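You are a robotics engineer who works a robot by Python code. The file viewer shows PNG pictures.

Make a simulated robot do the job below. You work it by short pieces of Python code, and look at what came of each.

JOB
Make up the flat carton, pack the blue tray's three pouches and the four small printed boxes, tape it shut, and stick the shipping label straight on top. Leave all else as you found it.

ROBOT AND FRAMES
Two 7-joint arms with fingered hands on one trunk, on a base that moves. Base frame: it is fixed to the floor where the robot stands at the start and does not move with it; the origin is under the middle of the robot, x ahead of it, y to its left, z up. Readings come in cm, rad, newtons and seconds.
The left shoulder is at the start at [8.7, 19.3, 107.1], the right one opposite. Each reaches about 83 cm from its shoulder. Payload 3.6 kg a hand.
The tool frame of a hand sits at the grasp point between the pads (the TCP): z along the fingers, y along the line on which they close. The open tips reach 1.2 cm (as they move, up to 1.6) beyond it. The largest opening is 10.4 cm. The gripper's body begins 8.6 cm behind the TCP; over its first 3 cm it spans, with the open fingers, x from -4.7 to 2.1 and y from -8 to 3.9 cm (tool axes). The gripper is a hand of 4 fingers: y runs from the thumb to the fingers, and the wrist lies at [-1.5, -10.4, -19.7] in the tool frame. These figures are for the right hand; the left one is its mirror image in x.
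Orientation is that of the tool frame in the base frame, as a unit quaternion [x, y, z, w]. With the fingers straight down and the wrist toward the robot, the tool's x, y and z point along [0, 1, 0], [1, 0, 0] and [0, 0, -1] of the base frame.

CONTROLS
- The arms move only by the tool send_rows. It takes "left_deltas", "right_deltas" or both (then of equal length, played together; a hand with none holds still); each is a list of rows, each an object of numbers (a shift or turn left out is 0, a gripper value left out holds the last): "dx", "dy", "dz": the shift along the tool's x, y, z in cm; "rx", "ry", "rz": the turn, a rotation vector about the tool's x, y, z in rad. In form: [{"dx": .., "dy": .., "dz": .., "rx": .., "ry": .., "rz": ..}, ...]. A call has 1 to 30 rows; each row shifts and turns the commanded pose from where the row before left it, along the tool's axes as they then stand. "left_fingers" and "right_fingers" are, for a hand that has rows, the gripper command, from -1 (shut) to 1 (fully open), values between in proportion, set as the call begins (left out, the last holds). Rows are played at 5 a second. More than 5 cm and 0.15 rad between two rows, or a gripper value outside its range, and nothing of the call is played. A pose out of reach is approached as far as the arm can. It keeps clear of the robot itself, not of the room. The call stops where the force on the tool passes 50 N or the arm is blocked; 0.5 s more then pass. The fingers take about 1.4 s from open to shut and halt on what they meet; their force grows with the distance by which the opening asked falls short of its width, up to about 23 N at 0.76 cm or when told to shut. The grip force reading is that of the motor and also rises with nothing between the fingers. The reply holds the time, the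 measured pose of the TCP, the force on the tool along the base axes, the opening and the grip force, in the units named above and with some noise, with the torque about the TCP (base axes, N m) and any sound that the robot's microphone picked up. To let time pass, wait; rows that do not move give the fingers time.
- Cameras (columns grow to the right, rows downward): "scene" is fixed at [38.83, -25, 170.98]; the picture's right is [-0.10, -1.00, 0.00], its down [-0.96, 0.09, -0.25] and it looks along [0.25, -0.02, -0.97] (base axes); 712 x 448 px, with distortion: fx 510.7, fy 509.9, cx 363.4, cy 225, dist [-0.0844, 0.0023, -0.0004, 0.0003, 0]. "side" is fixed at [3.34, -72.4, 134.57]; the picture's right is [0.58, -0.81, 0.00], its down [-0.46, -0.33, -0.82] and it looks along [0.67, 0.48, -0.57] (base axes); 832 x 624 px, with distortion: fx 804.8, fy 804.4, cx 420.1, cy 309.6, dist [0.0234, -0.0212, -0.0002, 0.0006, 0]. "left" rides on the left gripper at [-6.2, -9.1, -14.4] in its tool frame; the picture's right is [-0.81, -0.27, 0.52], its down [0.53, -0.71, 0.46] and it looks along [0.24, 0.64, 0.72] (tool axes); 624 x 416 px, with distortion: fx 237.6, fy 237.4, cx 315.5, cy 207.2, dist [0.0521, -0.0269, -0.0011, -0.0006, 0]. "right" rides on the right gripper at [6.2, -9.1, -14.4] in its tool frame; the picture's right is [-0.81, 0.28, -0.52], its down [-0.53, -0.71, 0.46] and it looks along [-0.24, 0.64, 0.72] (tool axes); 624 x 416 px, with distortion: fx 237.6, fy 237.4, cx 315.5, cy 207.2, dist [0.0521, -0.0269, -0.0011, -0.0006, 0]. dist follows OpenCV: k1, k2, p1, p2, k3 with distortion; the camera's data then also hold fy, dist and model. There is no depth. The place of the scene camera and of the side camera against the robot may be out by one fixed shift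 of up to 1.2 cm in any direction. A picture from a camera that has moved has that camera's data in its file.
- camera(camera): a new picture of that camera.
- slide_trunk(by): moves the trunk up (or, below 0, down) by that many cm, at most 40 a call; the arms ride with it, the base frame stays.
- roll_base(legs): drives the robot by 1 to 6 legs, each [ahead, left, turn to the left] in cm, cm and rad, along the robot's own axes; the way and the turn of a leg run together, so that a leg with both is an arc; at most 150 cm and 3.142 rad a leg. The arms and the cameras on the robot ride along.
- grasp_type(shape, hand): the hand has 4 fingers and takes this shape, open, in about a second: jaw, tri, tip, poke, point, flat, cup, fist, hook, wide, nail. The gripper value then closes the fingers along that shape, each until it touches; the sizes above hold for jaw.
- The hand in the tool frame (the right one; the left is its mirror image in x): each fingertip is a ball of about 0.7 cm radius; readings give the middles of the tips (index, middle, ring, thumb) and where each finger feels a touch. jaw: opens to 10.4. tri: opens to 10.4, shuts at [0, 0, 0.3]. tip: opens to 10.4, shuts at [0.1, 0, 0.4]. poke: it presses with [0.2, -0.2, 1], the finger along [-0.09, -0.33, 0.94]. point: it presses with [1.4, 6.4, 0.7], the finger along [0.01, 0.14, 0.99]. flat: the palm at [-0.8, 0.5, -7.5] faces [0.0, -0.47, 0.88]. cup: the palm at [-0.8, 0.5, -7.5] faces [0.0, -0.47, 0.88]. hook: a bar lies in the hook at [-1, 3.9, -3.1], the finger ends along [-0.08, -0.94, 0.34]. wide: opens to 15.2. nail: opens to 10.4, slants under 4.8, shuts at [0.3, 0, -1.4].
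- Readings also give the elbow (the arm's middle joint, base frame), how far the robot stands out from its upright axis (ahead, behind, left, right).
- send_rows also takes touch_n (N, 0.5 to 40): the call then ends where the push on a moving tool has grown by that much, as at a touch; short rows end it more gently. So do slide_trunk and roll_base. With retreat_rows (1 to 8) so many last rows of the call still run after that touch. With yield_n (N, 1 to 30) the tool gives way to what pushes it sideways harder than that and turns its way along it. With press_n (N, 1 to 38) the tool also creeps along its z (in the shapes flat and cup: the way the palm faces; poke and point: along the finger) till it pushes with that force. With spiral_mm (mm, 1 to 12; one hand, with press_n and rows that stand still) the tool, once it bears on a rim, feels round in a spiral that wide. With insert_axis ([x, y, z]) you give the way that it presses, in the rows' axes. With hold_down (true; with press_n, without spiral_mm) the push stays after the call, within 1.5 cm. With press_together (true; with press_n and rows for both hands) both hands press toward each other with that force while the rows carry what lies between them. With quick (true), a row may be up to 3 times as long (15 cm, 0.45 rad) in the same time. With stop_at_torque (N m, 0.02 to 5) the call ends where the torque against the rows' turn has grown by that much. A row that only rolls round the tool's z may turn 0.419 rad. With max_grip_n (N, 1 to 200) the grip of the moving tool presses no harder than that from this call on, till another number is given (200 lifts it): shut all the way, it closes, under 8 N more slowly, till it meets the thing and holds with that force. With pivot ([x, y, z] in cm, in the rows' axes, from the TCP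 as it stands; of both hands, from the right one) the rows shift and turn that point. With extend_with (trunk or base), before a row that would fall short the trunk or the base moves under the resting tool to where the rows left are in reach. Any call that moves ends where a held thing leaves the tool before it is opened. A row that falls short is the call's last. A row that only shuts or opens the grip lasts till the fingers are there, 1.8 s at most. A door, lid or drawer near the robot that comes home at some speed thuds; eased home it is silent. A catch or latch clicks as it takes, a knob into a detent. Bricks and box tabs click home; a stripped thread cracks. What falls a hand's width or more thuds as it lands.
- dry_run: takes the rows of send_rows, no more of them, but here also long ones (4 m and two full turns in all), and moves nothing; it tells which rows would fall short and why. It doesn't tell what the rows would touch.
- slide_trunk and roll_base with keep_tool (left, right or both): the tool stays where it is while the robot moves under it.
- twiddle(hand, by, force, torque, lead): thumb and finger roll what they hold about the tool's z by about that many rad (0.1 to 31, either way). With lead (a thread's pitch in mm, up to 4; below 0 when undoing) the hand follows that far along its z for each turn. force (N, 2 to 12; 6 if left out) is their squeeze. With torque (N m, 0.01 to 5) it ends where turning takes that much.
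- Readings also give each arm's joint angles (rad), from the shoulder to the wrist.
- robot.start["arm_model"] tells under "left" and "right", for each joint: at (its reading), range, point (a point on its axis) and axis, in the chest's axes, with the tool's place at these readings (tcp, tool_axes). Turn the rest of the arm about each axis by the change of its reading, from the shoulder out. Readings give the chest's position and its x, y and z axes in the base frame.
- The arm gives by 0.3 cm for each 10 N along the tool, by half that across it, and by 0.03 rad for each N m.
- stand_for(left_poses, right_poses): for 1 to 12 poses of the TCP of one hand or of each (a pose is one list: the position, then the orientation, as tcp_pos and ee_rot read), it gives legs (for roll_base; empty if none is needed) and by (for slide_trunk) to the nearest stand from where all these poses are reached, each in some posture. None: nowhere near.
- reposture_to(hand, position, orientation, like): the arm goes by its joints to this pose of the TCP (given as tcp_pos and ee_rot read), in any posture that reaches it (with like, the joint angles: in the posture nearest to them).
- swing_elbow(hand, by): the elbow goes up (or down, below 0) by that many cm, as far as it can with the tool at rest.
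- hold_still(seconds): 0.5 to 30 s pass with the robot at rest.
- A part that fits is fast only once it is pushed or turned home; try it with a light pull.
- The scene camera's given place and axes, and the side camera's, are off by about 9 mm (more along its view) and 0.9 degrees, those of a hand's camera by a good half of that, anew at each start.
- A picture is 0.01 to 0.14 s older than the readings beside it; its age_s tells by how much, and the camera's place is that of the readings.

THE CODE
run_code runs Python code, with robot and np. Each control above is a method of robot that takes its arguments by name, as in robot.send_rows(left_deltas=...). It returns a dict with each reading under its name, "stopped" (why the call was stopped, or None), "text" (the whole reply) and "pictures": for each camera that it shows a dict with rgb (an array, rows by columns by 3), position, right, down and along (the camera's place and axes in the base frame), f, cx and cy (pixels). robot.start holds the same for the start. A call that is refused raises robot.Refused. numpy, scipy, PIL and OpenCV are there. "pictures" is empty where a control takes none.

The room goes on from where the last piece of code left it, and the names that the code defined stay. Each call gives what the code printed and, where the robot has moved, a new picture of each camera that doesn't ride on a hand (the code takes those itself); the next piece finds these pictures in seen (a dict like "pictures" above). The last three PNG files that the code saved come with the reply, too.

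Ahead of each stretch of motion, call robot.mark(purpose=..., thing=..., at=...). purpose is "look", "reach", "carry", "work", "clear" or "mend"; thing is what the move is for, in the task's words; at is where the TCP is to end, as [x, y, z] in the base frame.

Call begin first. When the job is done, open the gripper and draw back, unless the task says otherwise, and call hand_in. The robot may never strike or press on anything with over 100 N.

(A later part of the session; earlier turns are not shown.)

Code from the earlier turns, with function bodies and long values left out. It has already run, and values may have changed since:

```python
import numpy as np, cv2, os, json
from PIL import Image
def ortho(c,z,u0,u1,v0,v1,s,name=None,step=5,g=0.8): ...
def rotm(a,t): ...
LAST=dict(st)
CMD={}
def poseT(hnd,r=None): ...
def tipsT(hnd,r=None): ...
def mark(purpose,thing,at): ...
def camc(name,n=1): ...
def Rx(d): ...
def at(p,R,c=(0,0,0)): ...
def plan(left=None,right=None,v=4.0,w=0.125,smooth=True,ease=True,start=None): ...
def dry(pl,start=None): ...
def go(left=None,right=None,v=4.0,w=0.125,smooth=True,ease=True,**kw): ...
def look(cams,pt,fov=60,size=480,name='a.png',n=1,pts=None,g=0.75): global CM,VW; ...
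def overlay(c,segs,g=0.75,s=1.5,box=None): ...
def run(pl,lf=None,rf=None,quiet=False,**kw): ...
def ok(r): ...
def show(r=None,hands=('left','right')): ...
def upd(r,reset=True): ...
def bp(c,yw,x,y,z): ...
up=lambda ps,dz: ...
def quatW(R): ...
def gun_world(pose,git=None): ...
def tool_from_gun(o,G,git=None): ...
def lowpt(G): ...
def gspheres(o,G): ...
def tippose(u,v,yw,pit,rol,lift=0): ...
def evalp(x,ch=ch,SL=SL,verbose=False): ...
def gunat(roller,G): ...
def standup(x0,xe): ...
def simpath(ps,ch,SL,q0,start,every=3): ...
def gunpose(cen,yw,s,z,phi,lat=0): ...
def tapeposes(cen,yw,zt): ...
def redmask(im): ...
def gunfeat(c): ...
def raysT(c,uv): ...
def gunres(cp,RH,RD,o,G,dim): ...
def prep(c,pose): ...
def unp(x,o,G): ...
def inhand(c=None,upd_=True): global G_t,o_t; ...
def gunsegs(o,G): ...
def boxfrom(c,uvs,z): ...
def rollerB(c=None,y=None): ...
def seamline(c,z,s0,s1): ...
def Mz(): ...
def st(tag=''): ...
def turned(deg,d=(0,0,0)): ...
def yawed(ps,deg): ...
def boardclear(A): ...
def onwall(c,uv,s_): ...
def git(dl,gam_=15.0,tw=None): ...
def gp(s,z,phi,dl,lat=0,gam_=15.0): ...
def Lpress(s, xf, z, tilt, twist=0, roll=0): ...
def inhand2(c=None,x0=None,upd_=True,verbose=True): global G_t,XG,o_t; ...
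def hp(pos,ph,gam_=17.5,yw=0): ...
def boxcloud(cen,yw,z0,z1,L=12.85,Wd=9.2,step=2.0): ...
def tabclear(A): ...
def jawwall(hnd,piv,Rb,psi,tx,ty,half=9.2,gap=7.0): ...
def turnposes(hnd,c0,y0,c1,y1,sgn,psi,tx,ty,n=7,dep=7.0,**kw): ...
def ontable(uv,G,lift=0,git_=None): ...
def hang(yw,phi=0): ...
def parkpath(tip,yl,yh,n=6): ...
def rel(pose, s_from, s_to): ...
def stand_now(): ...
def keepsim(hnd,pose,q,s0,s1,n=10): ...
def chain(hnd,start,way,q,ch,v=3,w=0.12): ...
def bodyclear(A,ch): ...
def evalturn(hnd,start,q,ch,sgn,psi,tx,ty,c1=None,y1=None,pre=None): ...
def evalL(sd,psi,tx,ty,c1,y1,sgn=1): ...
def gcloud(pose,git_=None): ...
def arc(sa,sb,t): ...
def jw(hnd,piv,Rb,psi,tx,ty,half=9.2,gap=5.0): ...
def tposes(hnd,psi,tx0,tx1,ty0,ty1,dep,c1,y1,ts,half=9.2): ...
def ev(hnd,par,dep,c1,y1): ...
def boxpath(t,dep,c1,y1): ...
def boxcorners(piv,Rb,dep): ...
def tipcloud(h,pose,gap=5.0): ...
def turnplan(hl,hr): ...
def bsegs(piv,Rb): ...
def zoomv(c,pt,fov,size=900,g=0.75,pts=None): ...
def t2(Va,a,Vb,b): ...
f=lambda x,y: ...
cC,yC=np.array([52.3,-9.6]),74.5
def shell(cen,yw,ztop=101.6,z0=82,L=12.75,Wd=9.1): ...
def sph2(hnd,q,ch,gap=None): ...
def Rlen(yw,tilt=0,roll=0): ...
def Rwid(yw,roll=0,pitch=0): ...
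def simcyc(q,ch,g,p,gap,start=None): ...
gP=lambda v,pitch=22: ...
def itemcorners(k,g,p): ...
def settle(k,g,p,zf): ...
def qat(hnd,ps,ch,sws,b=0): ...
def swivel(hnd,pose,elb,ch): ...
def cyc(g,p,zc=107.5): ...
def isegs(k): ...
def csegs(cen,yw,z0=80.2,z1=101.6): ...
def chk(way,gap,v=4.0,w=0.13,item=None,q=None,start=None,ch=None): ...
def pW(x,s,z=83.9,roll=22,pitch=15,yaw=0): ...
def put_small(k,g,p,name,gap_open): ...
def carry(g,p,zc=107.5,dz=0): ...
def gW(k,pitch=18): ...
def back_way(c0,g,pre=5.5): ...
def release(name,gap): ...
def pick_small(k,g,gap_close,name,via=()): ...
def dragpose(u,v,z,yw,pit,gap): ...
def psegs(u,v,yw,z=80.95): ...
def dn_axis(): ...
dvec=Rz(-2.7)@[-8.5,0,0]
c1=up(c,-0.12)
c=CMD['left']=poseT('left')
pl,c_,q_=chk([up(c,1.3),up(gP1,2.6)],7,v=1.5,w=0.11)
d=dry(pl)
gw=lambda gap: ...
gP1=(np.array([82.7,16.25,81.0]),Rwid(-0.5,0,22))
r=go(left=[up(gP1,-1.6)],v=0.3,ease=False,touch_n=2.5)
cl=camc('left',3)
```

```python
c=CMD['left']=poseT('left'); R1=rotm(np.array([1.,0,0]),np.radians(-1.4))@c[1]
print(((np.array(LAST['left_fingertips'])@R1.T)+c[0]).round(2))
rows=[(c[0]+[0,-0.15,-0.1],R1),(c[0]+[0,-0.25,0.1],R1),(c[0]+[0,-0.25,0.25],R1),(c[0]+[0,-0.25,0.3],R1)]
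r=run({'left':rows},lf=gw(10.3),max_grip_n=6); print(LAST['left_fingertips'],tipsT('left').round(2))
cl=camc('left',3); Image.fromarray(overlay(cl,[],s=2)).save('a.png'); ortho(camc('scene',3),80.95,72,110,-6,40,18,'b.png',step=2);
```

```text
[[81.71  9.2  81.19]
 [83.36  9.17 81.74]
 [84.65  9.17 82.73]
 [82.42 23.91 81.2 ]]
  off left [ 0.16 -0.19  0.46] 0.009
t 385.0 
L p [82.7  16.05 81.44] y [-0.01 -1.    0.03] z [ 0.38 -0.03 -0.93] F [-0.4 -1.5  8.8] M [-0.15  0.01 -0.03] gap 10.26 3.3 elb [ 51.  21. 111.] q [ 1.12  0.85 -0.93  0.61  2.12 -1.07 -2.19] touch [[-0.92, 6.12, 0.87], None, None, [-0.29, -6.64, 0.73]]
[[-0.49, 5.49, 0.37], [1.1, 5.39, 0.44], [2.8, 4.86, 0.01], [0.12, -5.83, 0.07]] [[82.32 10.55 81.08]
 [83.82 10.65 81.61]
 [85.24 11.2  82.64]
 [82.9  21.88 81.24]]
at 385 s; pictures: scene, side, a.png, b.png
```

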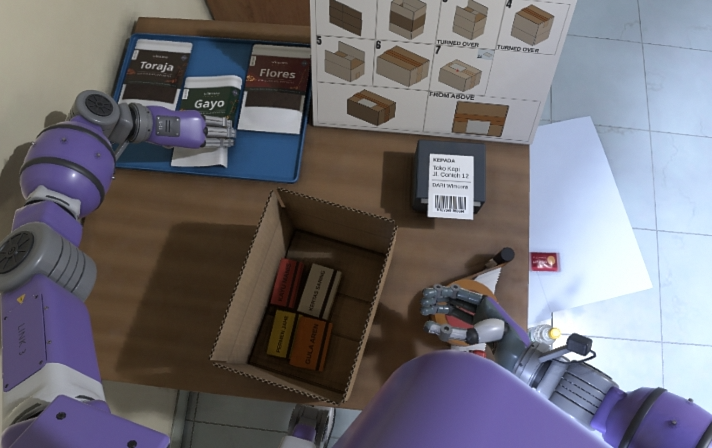

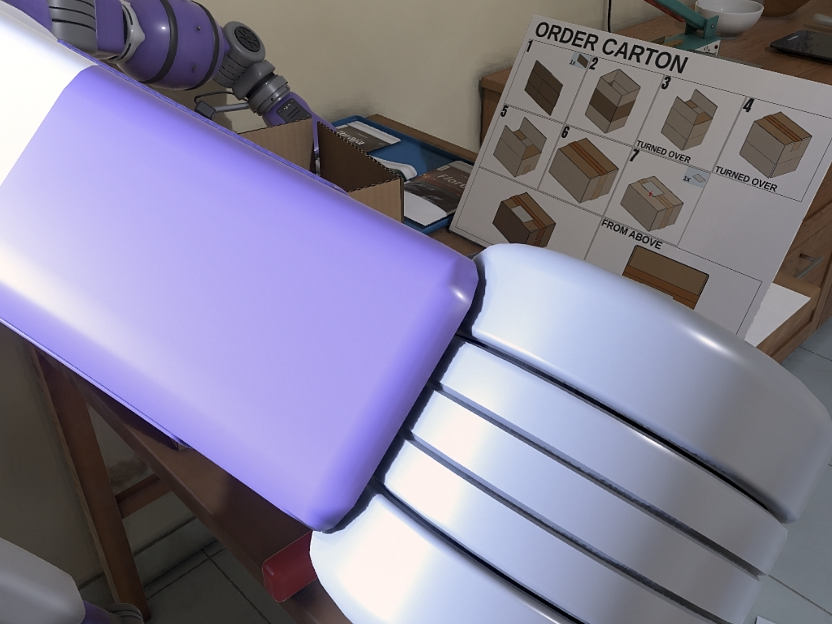

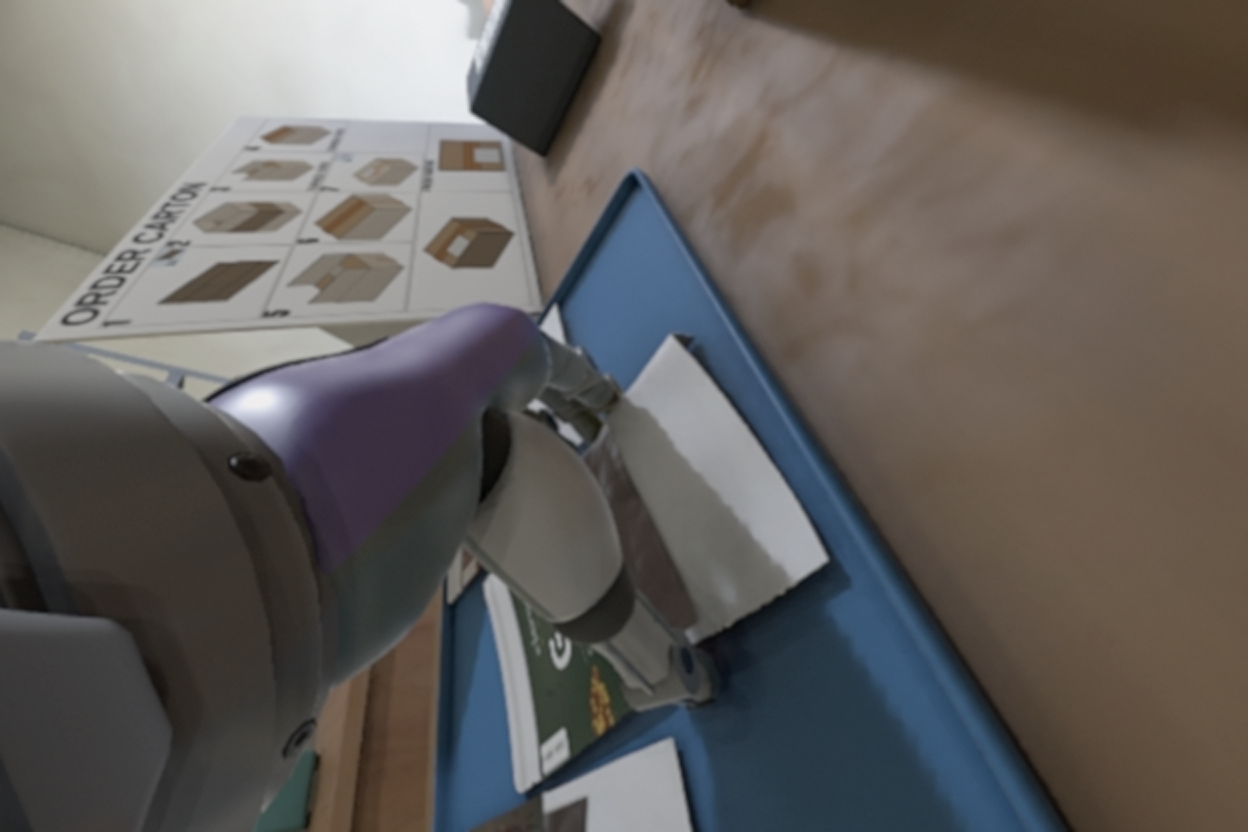

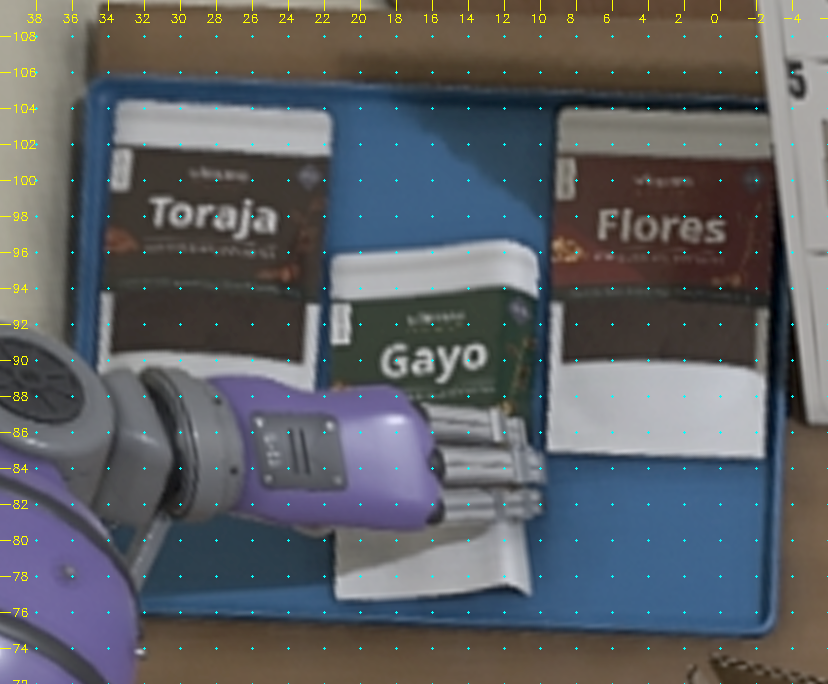

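```python
c=CMD['left']; c1=up(c,0.25)
r=run({'left':[c1]*6},lf=-1,max_grip_n=8); print(LAST['left_fingertips'],tipsT('left').round(2))
cl=camc('left',3); Image.fromarray(overlay(cl,[],s=2)).save('a.png'); ortho(camc('scene',3),80.95,72,110,-6,40,18,'b.png',step=2);
```

```text
t 387.0 
L p [82.66 16.09 81.66] y [-0.01 -1.    0.03] z [ 0.38 -0.03 -0.93] F [-0.7 -1.1  7.5] M [-0.2   0.03  0.  ] gap 8.47 8.2 elb [ 51.  22. 111.] q [ 1.12  0.86 -0.93  0.63  2.12 -1.07 -2.18] touch [[-0.89, 4.59, 1.08], None, None, [-0.2, -5.08, 1.14]]
[[-0.45, 4.36, 0.37], [1.08, 4.38, 0.41], [2.85, 4.09, -0.02], [0.02, -5.12, 0.43]] [[82.33 11.72 81.28]
 [83.77 11.7  81.82]
 [85.25 12.   82.88]
 [82.9  21.19 81.11]]
at 387 s; pictures: scene, side, a.png, b.png
```

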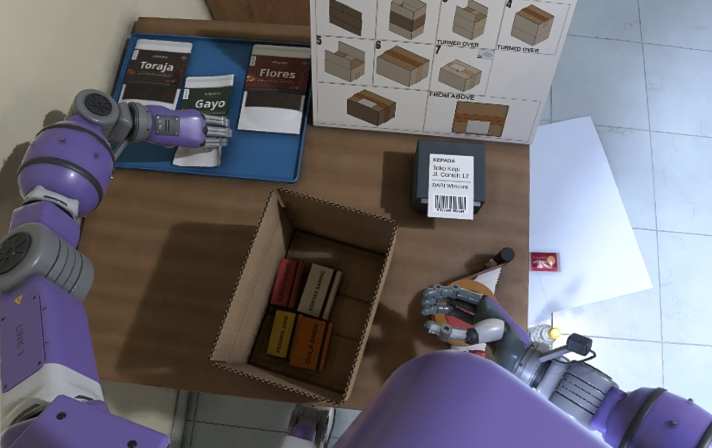

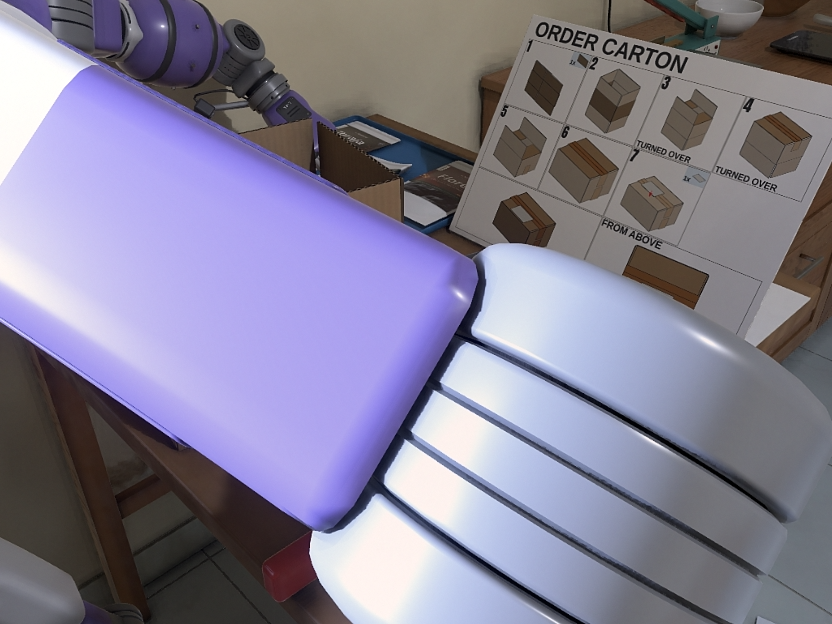

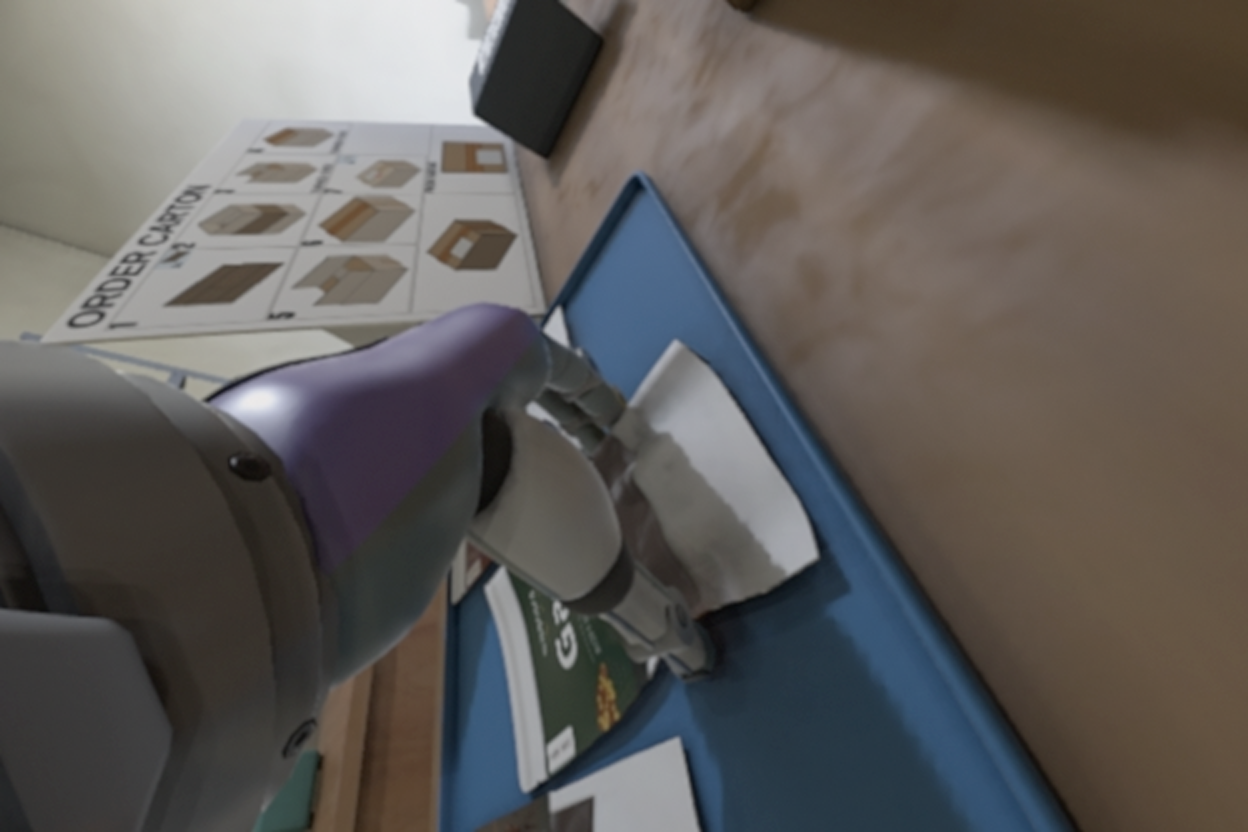

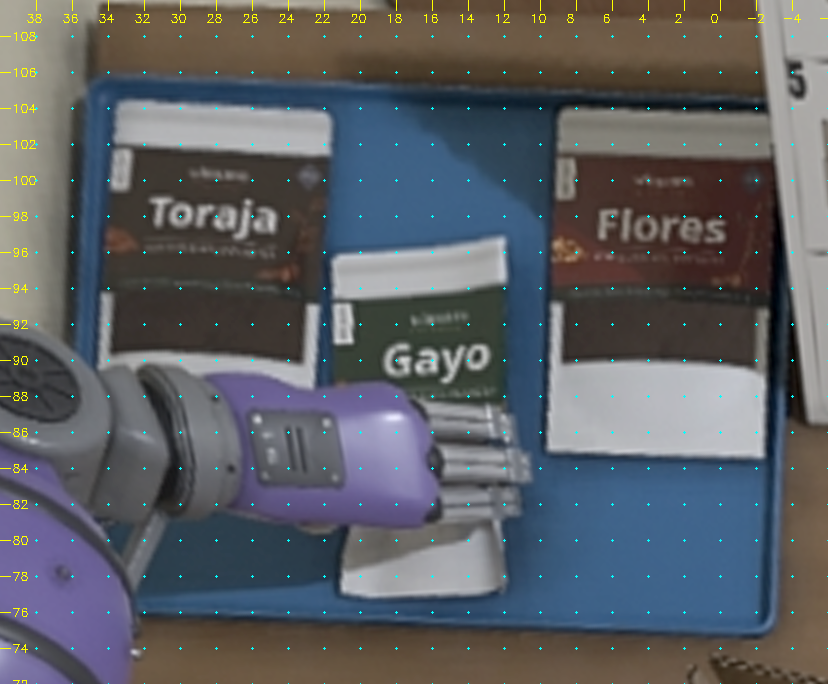

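```python
c=CMD['left']; mark('carry','pouch (Gayo): into the carton',bp(cC,yC,0.5,0,88))
r=run({'left':[up(c,z) for z in(0.2,0.4,0.6,0.9,1.4,2.2,3.4,4.8,5.5)]},lf=-1,max_grip_n=8); print(LAST['left_fingertips'],[l for l in r['text'].split('\n') if 'heard' in l or 'stopped' in l])
cl=camc('left',3); Image.fromarray(overlay(cl,[],s=2)).save('a.png'); look(['scene','side'],[86,16,85],[26,16],700,'b.png',3)
```

```text
t 389.3 stopped: stopped in row 9 (left hand): the held thing left the tool; the commanded pose is now the measured one
L p [82.73 16.04 84.22] y [-0.01 -1.    0.02] z [ 0.38 -0.02 -0.93] F [-0.9  0.2  0. ] M [0.03 0.   0.07] gap 3.27 0.1 elb [ 50.  24. 113.] q [ 1.11  0.94 -0.92  0.79  2.08 -1.05 -2.06] touch 
[[-0.62, 1.94, 0.38], [1.08, 2.4, 0.41], [2.84, 2.13, -0.01], [0.03, -2.64, 0.24]] ['stopped in row 9 (left hand): the held thing left the tool; the commanded pose is now the measured one']
at 390 s; pictures: scene, side, a.png, b.png
```

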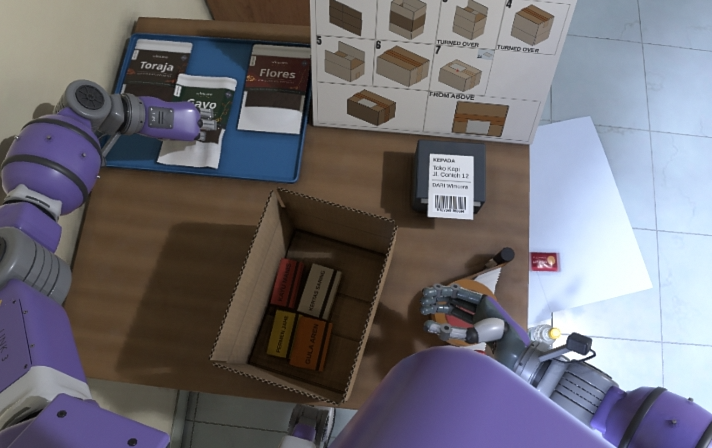

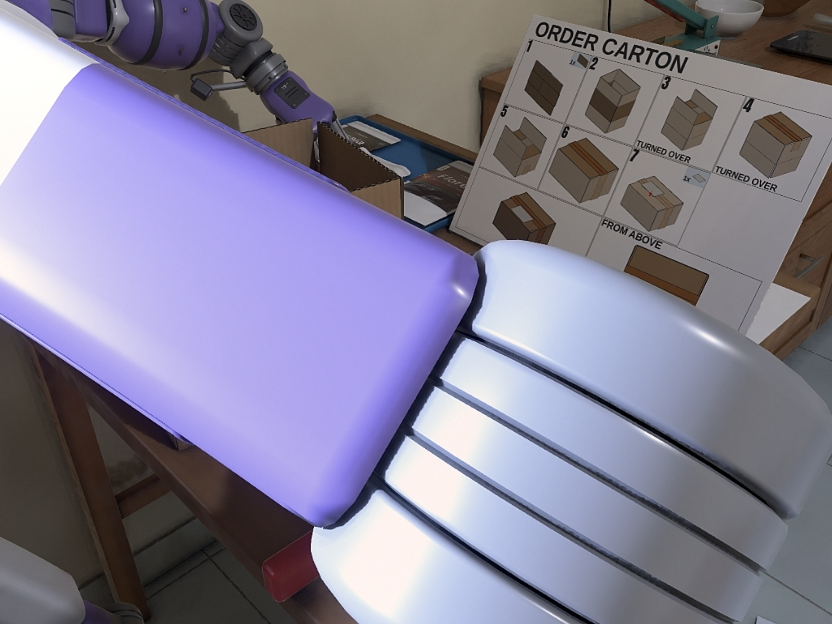

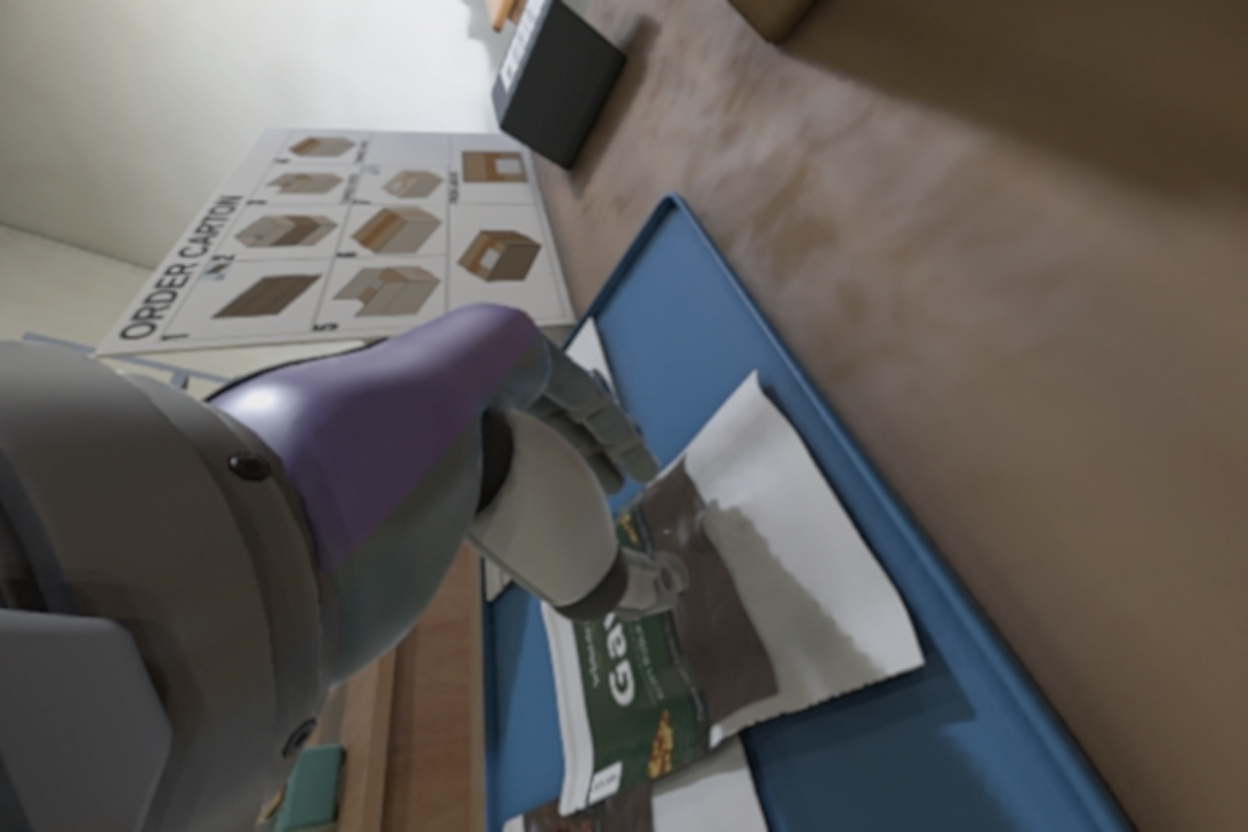

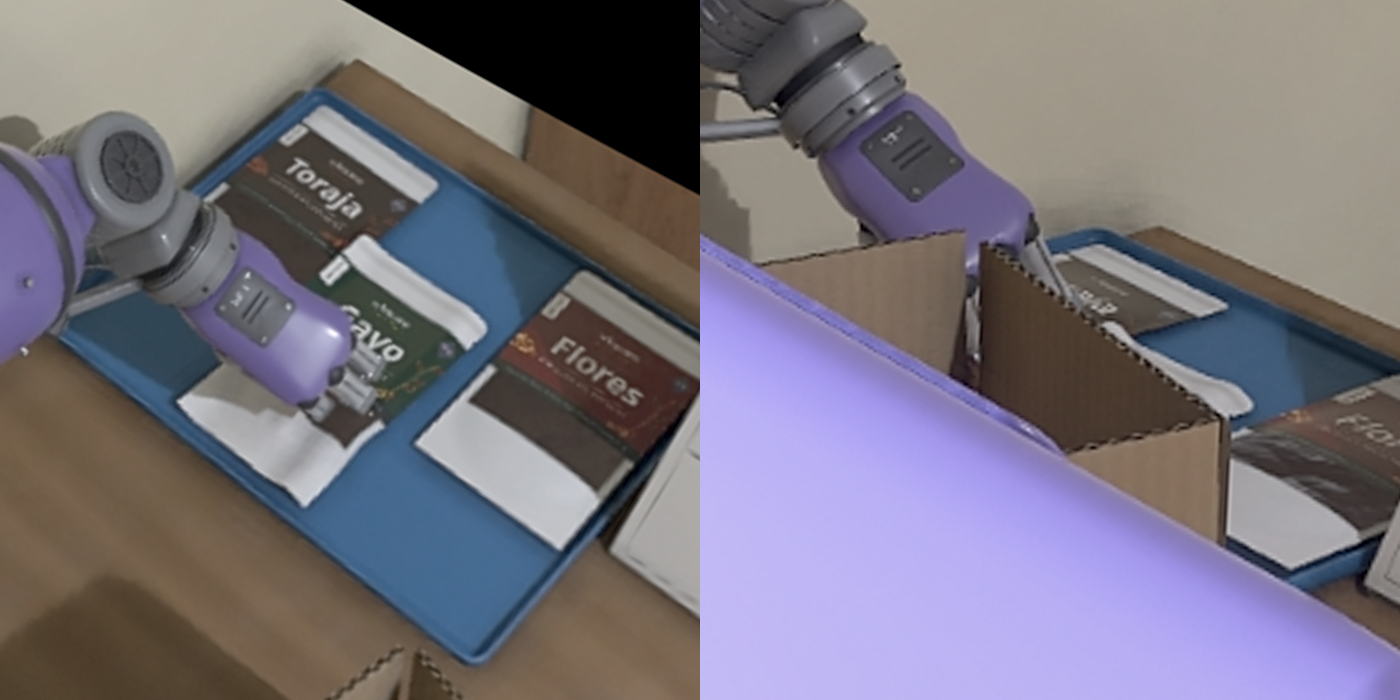

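```python
cl=camc('left',4); Image.fromarray(overlay(cl,[],s=2.5,box=(200,120,560,416))).save('a.png'); ortho(camc('scene',4),80.95,72,110,-6,40,20,'b.png',step=2);
print(LAST['clock'],cl.get('age_s'))
```

```text
389.3 0.016
at 390 s; pictures: a.png, b.png
```

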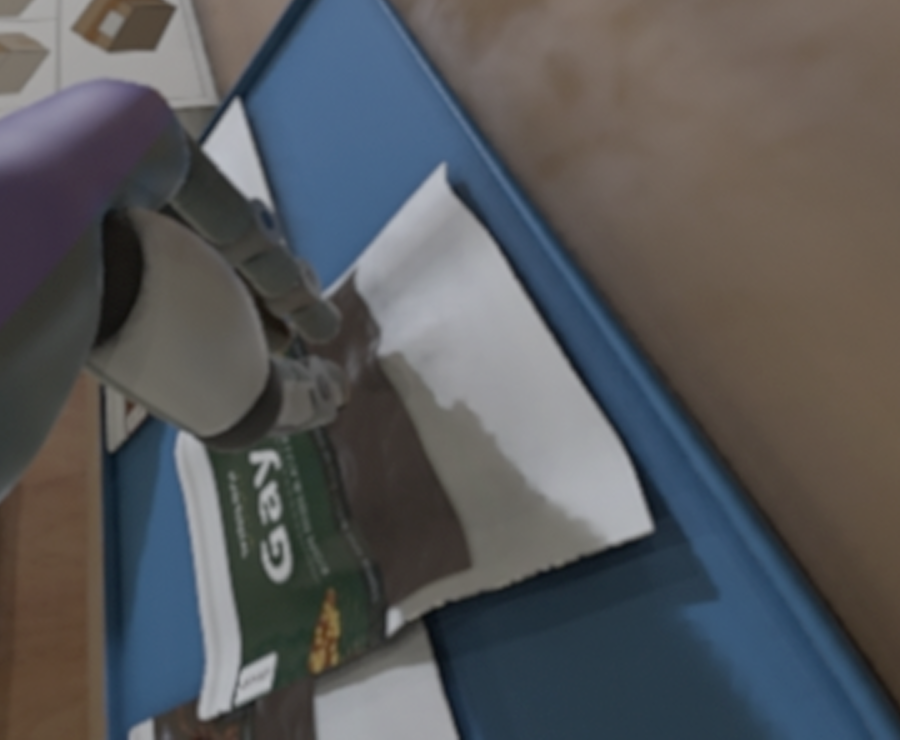

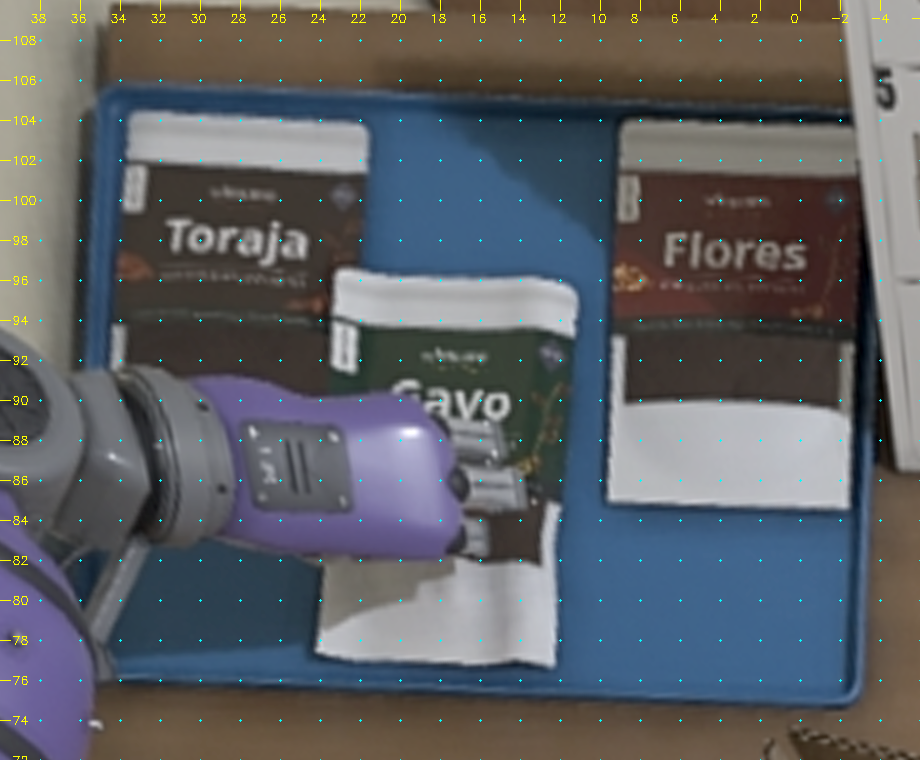

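```python
def pinchpose(u,v,z,yw,pit,gap):
    R=Rwid(yw,0,pit); h=gap/2+0.75; d=(R@(np.array([-0.6,h,0.38])-[0,-h,0.3]))[2]; R=R@Rx(np.degrees(d/(2*h))); return at([u,v,z],R,[-0.3,0,0.35])
gP=pinchpose(83.4,15.9,83.0,2,22,8.0); print(tipcloud('left',gP,8).round(1))
pl,c_,q_=chk([gP,up(gP,-2)],8); 
mark('mend','pouch (Gayo): take it again',up(gP,-1.8)[0])
CMD['left']=poseT('left')
r=run({'left':[CMD['left']]*2+plan(left=[gP],v=0.5)['left']},lf=gw(8.0),max_grip_n=200,quiet=True); print(LAST['left_finger_gap'],tipsT('left').round(2))
r=go(left=[up(gP,-2.6)],v=0.35,ease=False,touch_n=4); print(LAST['left_fingertips'],tipsT('left').round(2))
Image.fromarray(overlay(camc('left',3),[],s=2.5,box=(200,120,560,416))).save('a.png')
```

```text
[[83.2 11.1 83.   0.7]
 [84.8 11.2 83.6  0.7]
 [86.2 11.2 84.6  0.7]
 [83.5 20.7 83.   0.7]]
1 rows err 0.0 m 0.55 j4 | arm 13.5 hand 20.0 item 9.0 wall 5.3 board 99.0 | elb [ 51.  21. 111.] [ 1.13  0.83 -0.91  0.59  2.09 -1.06 -2.16]
8.14 [[83.28 11.23 82.96]
 [84.8  11.32 83.72]
 [86.17 11.36 84.62]
 [83.55 20.72 83.07]]
t 394.6 stopped: stopped in row 8 (left hand): the force on the tool changed by as much as was asked; the commanded pose now li
L p [83.54 16.01 81.78] y [ 0.02 -1.    0.02] z [ 0.37 -0.01 -0.93] F [0.4 0.8 2. ] M [0.1  0.04 0.  ] gap 7.69 0.1 elb [ 51.  21. 111.] q [ 1.13  0.84 -0.9   0.6   2.06 -1.06 -2.15] touch 
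[[-0.54, 4.69, 0.47], [1.16, 4.64, 0.33], [2.76, 4.65, 0.01], [0.11, -4.76, 0.22]] [[83.31 11.3  81.23]
 [84.83 11.4  81.99]
 [86.2  11.43 82.89]
 [83.64 20.77 81.53]]
at 395 s; pictures: scene, side, a.png
```

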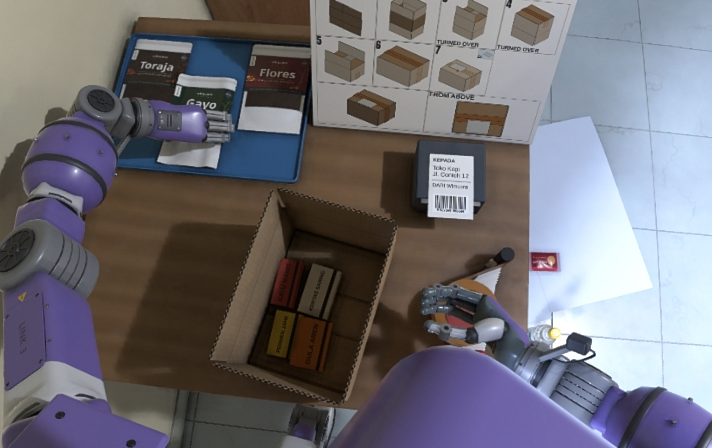

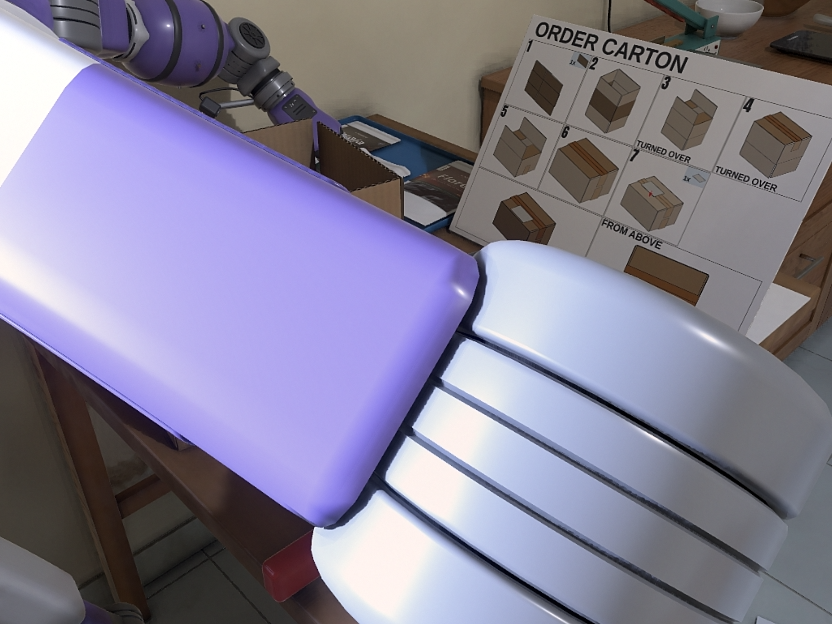

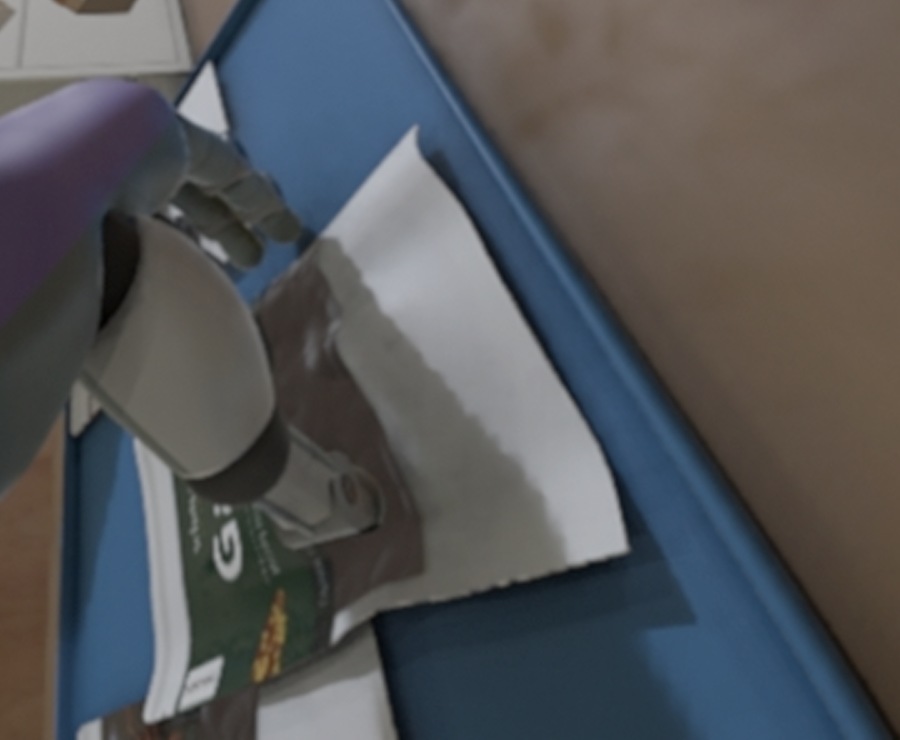

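```python
c=CMD['left']=poseT('left'); c1=up(c,-0.45)
r=run({'left':[c1]*7},lf=-1); print(LAST['left_fingertips'],tipsT('left').round(2))
Image.fromarray(overlay(camc('left',3),[],s=2.5,box=(200,120,560,416))).save('a.png'); ortho(camc('scene',3),80.95,72,110,-6,40,18,'b.png',step=2);
```

```text
t 396.5 
L p [83.54 15.98 81.75] y [ 0.03 -1.    0.03] z [ 0.38 -0.02 -0.93] F [-0.9 -0.2  9.9] M [ 0.04 -0.04 -0.03] gap 5.23 0.1 elb [ 51.  21. 111.] q [ 1.13  0.83 -0.89  0.59  2.07 -1.06 -2.15] touch [[-0.86, 3.88, 1.22], None, None, None]
[[-0.62, 3.53, 0.38], [1.12, 2.72, 0.43], [2.73, 2.26, 0.08], [0.28, -3.71, 0.31]] [[83.21 12.42 81.28]
 [84.82 13.3  81.86]
 [86.16 13.83 82.78]
 [83.81 19.69 81.45]]
at 397 s; pictures: scene, side, a.png, b.png
```

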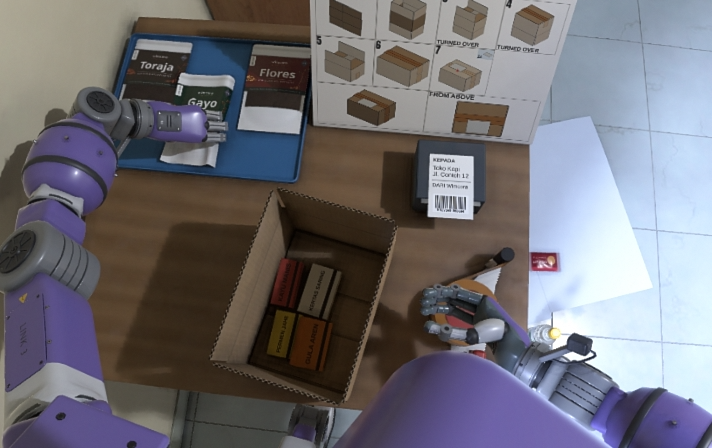

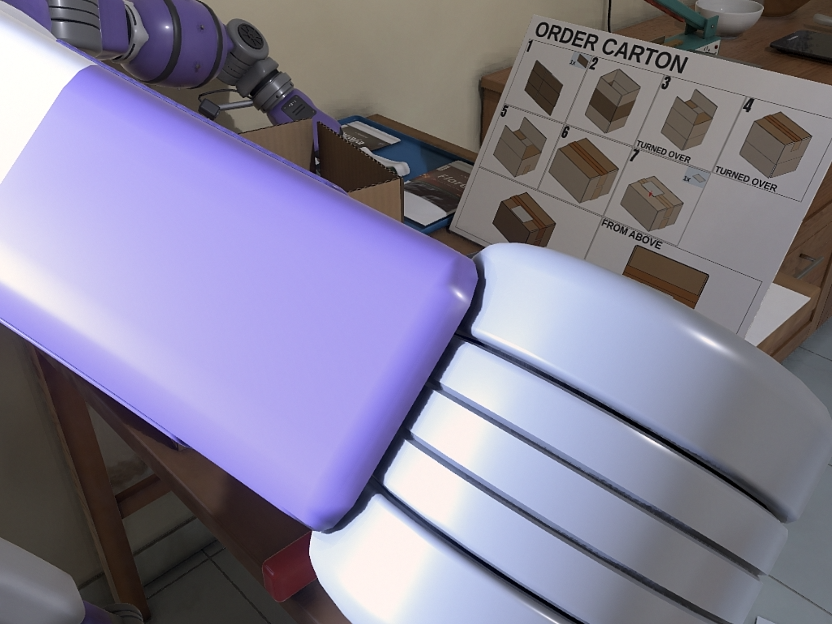

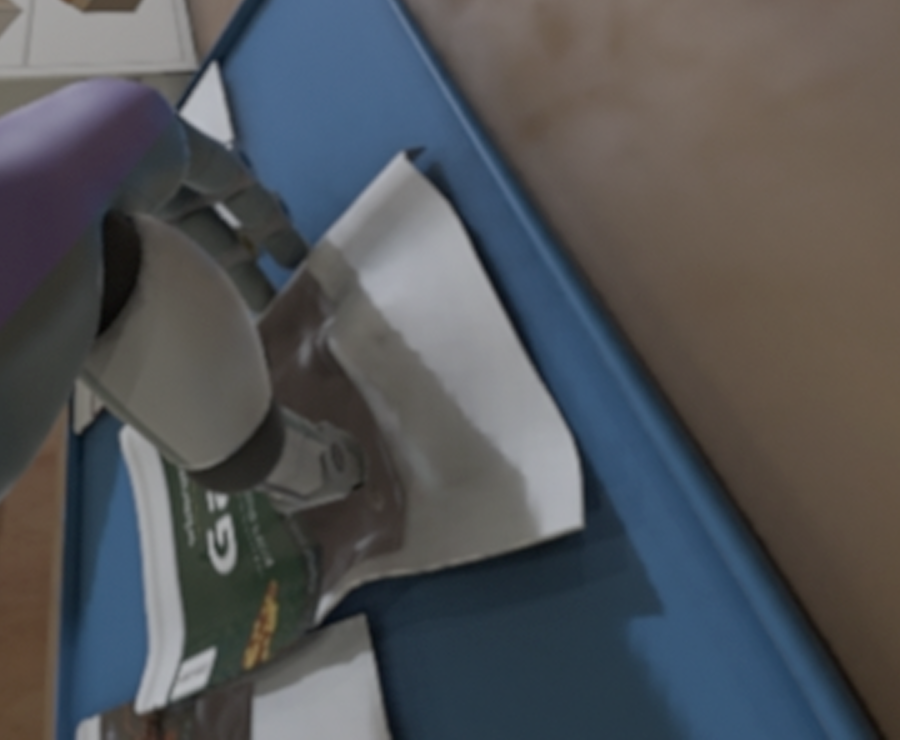

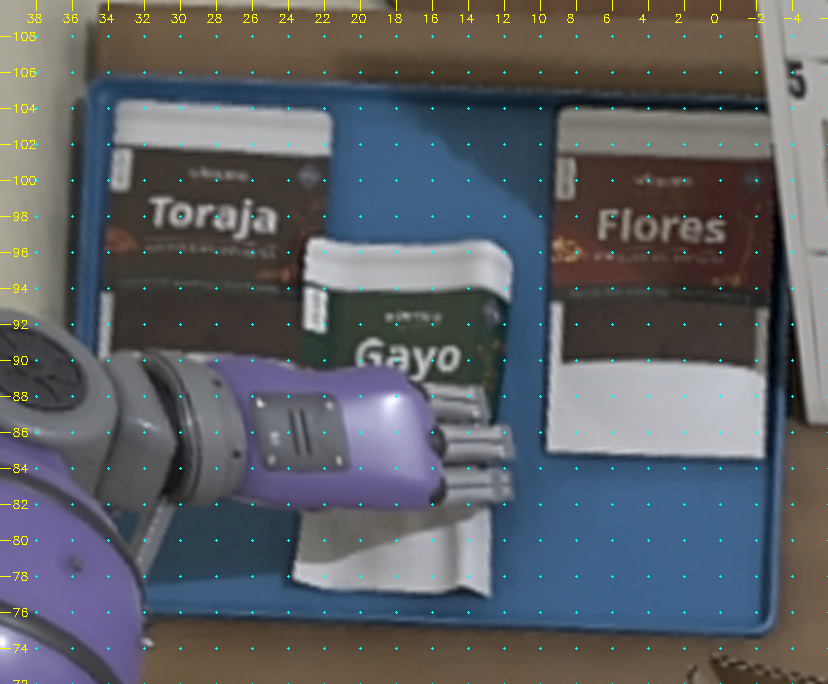

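```python
print(r['text'][:200]); c1=up(CMD['left'],0.15)
r=run({'left':[c1]*6},lf=-1,max_grip_n=200); print(LAST['left_fingertips'],tipsT('left').round(2))
Image.fromarray(overlay(camc('left',3),[],s=2.5,box=(200,120,560,416))).save('a.png')
```

```text
clock: 396.5
left_tcp_pos: [85.0, 3.01, 81.75]
left_ee_rot: [0.979, -0.058, 0.191, 0.028]
left_force: [-1.5, -0.6, 10.5]
left_mean force: [-0.9, -0.11, 9.86]
left_moment: [0.03, -0.05, -0.03]
left_fin
t 398.4 
L p [83.45 15.89 81.78] y [ 0.03 -1.    0.04] z [ 0.38 -0.02 -0.93] F [-0.2 -2.1  7.6] M [-0.14  0.02  0.03] gap 4.45 0.0 elb [ 51.  21. 111.] q [ 1.13  0.83 -0.89  0.59  2.08 -1.07 -2.15] touch [[-0.9, 2.36, 1.2], None, None, None]
[[-0.58, 2.26, 0.38], [1.08, 2.78, 0.54], [2.67, -0.04, 0.06], [0.1, -3.84, 0.38]] [[83.12 13.61 81.29]
 [84.73 13.14 81.79]
 [85.94 16.03 82.73]
 [83.59 19.72 81.33]]
at 398 s; pictures: scene, side, a.png
```

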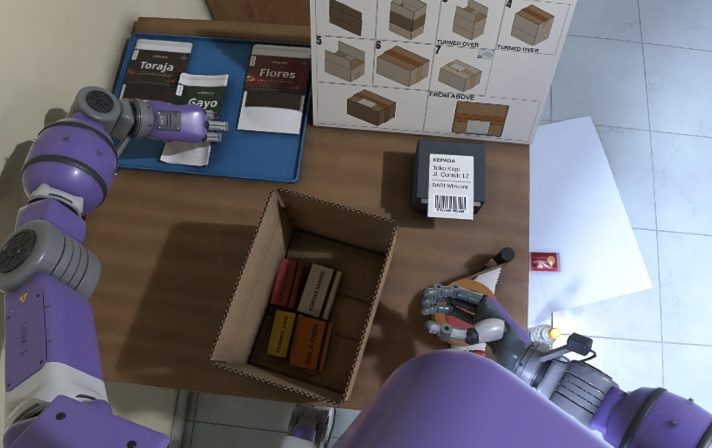

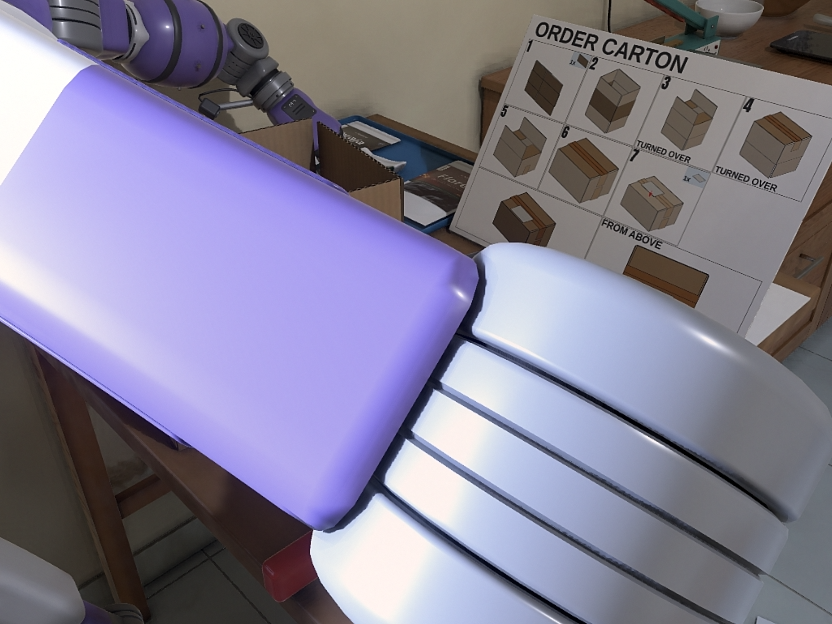

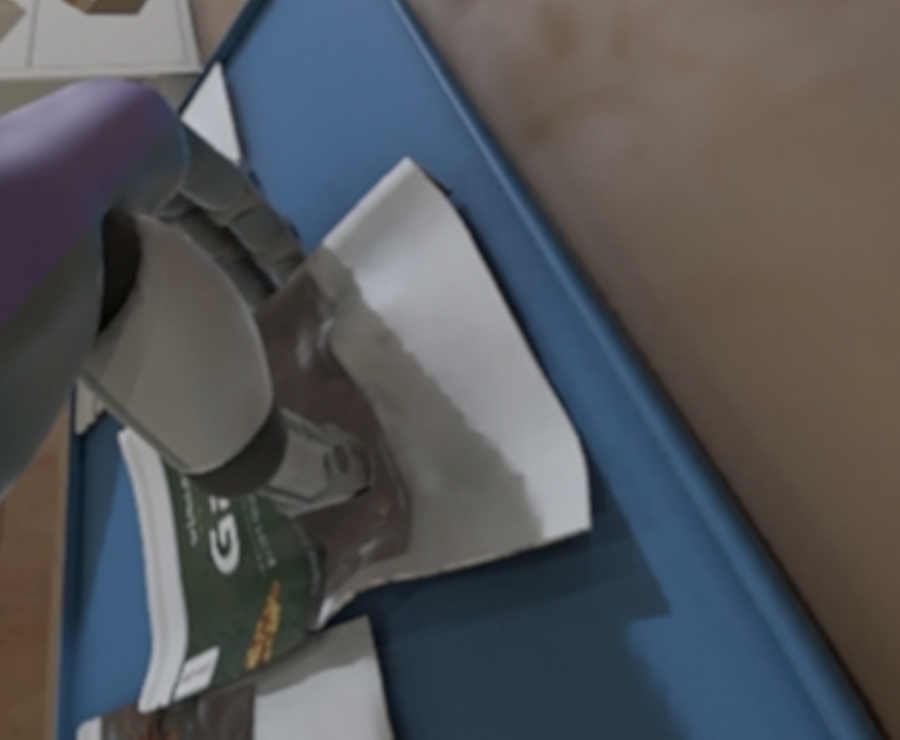

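```python
r=robot.hold_still(seconds=2.0); upd(r,reset=False); show(r,('left',)); print(LAST['left_fingertips'],tipsT('left').round(2)); print(r['text'][:700])
Image.fromarray(overlay(camc('left',3),[],s=2.5,box=(200,120,560,416))).save('a.png')
```

```text
t 400.4 
L p [83.33 16.16 81.63] y [ 0.03 -1.    0.02] z [ 0.38 -0.01 -0.93] F [-0.6 -1.6  8.9] M [ 0.11 -0.03  0.  ] gap 0.83 23.2 elb [ 51.  21. 111.] q [ 1.13  0.83 -0.89  0.59  2.07 -1.06 -2.15] touch [[-1.13, 0.0, 0.91], None, None, None]
[[-0.52, -0.13, 0.16], [1.08, 1.07, 0.17], [2.87, 0.13, 0.25], [0.3, -1.53, -0.01]] [[82.9  16.27 81.28]
 [84.42 15.13 81.91]
 [86.08 16.13 82.48]
 [83.56 17.7  81.71]]
clock: 400.4
left_tcp_pos: [84.82, 3.22, 81.63]
left_ee_rot: [0.98, -0.059, 0.191, 0.024]
left_force: [-1.6, 1.5, 6.1]
left_mean force: [-0.86, -1.51, 8.9]
left_moment: [0.1, -0.05, 0.0]
left_finger_gap: 0.83
left_grasp_force: 23.2
left_shape: wide
left_fingertips: [[-0.52, -0.13, 0.16], [1.08, 1.07, 0.17], [2.87, 0.13, 0.25], [0.3, -1.53, -0.01]]
left_touch: [[-1.13, 0.0, 0.91], -, -, -]
left_joint angles: [1.129, 0.834, -0.892, 0.593, 2.07, -1.063, -2.152]
left_elbow: [53.87, 13.06, 111.34]
right_tcp_pos: [46.38, -33.92, 97.71]
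right_ee_rot: [0.649, 0.19, 0.365, -0.64]
right_force: [-0.3, 0.0, 0.3]
right_mean force: [-0.02, -0.08, 0.04]
right_moment: [-0.01, 0.02, 0.02]
right_finger_gap: 5
at 400 s; pictures: scene, side, a.png
```

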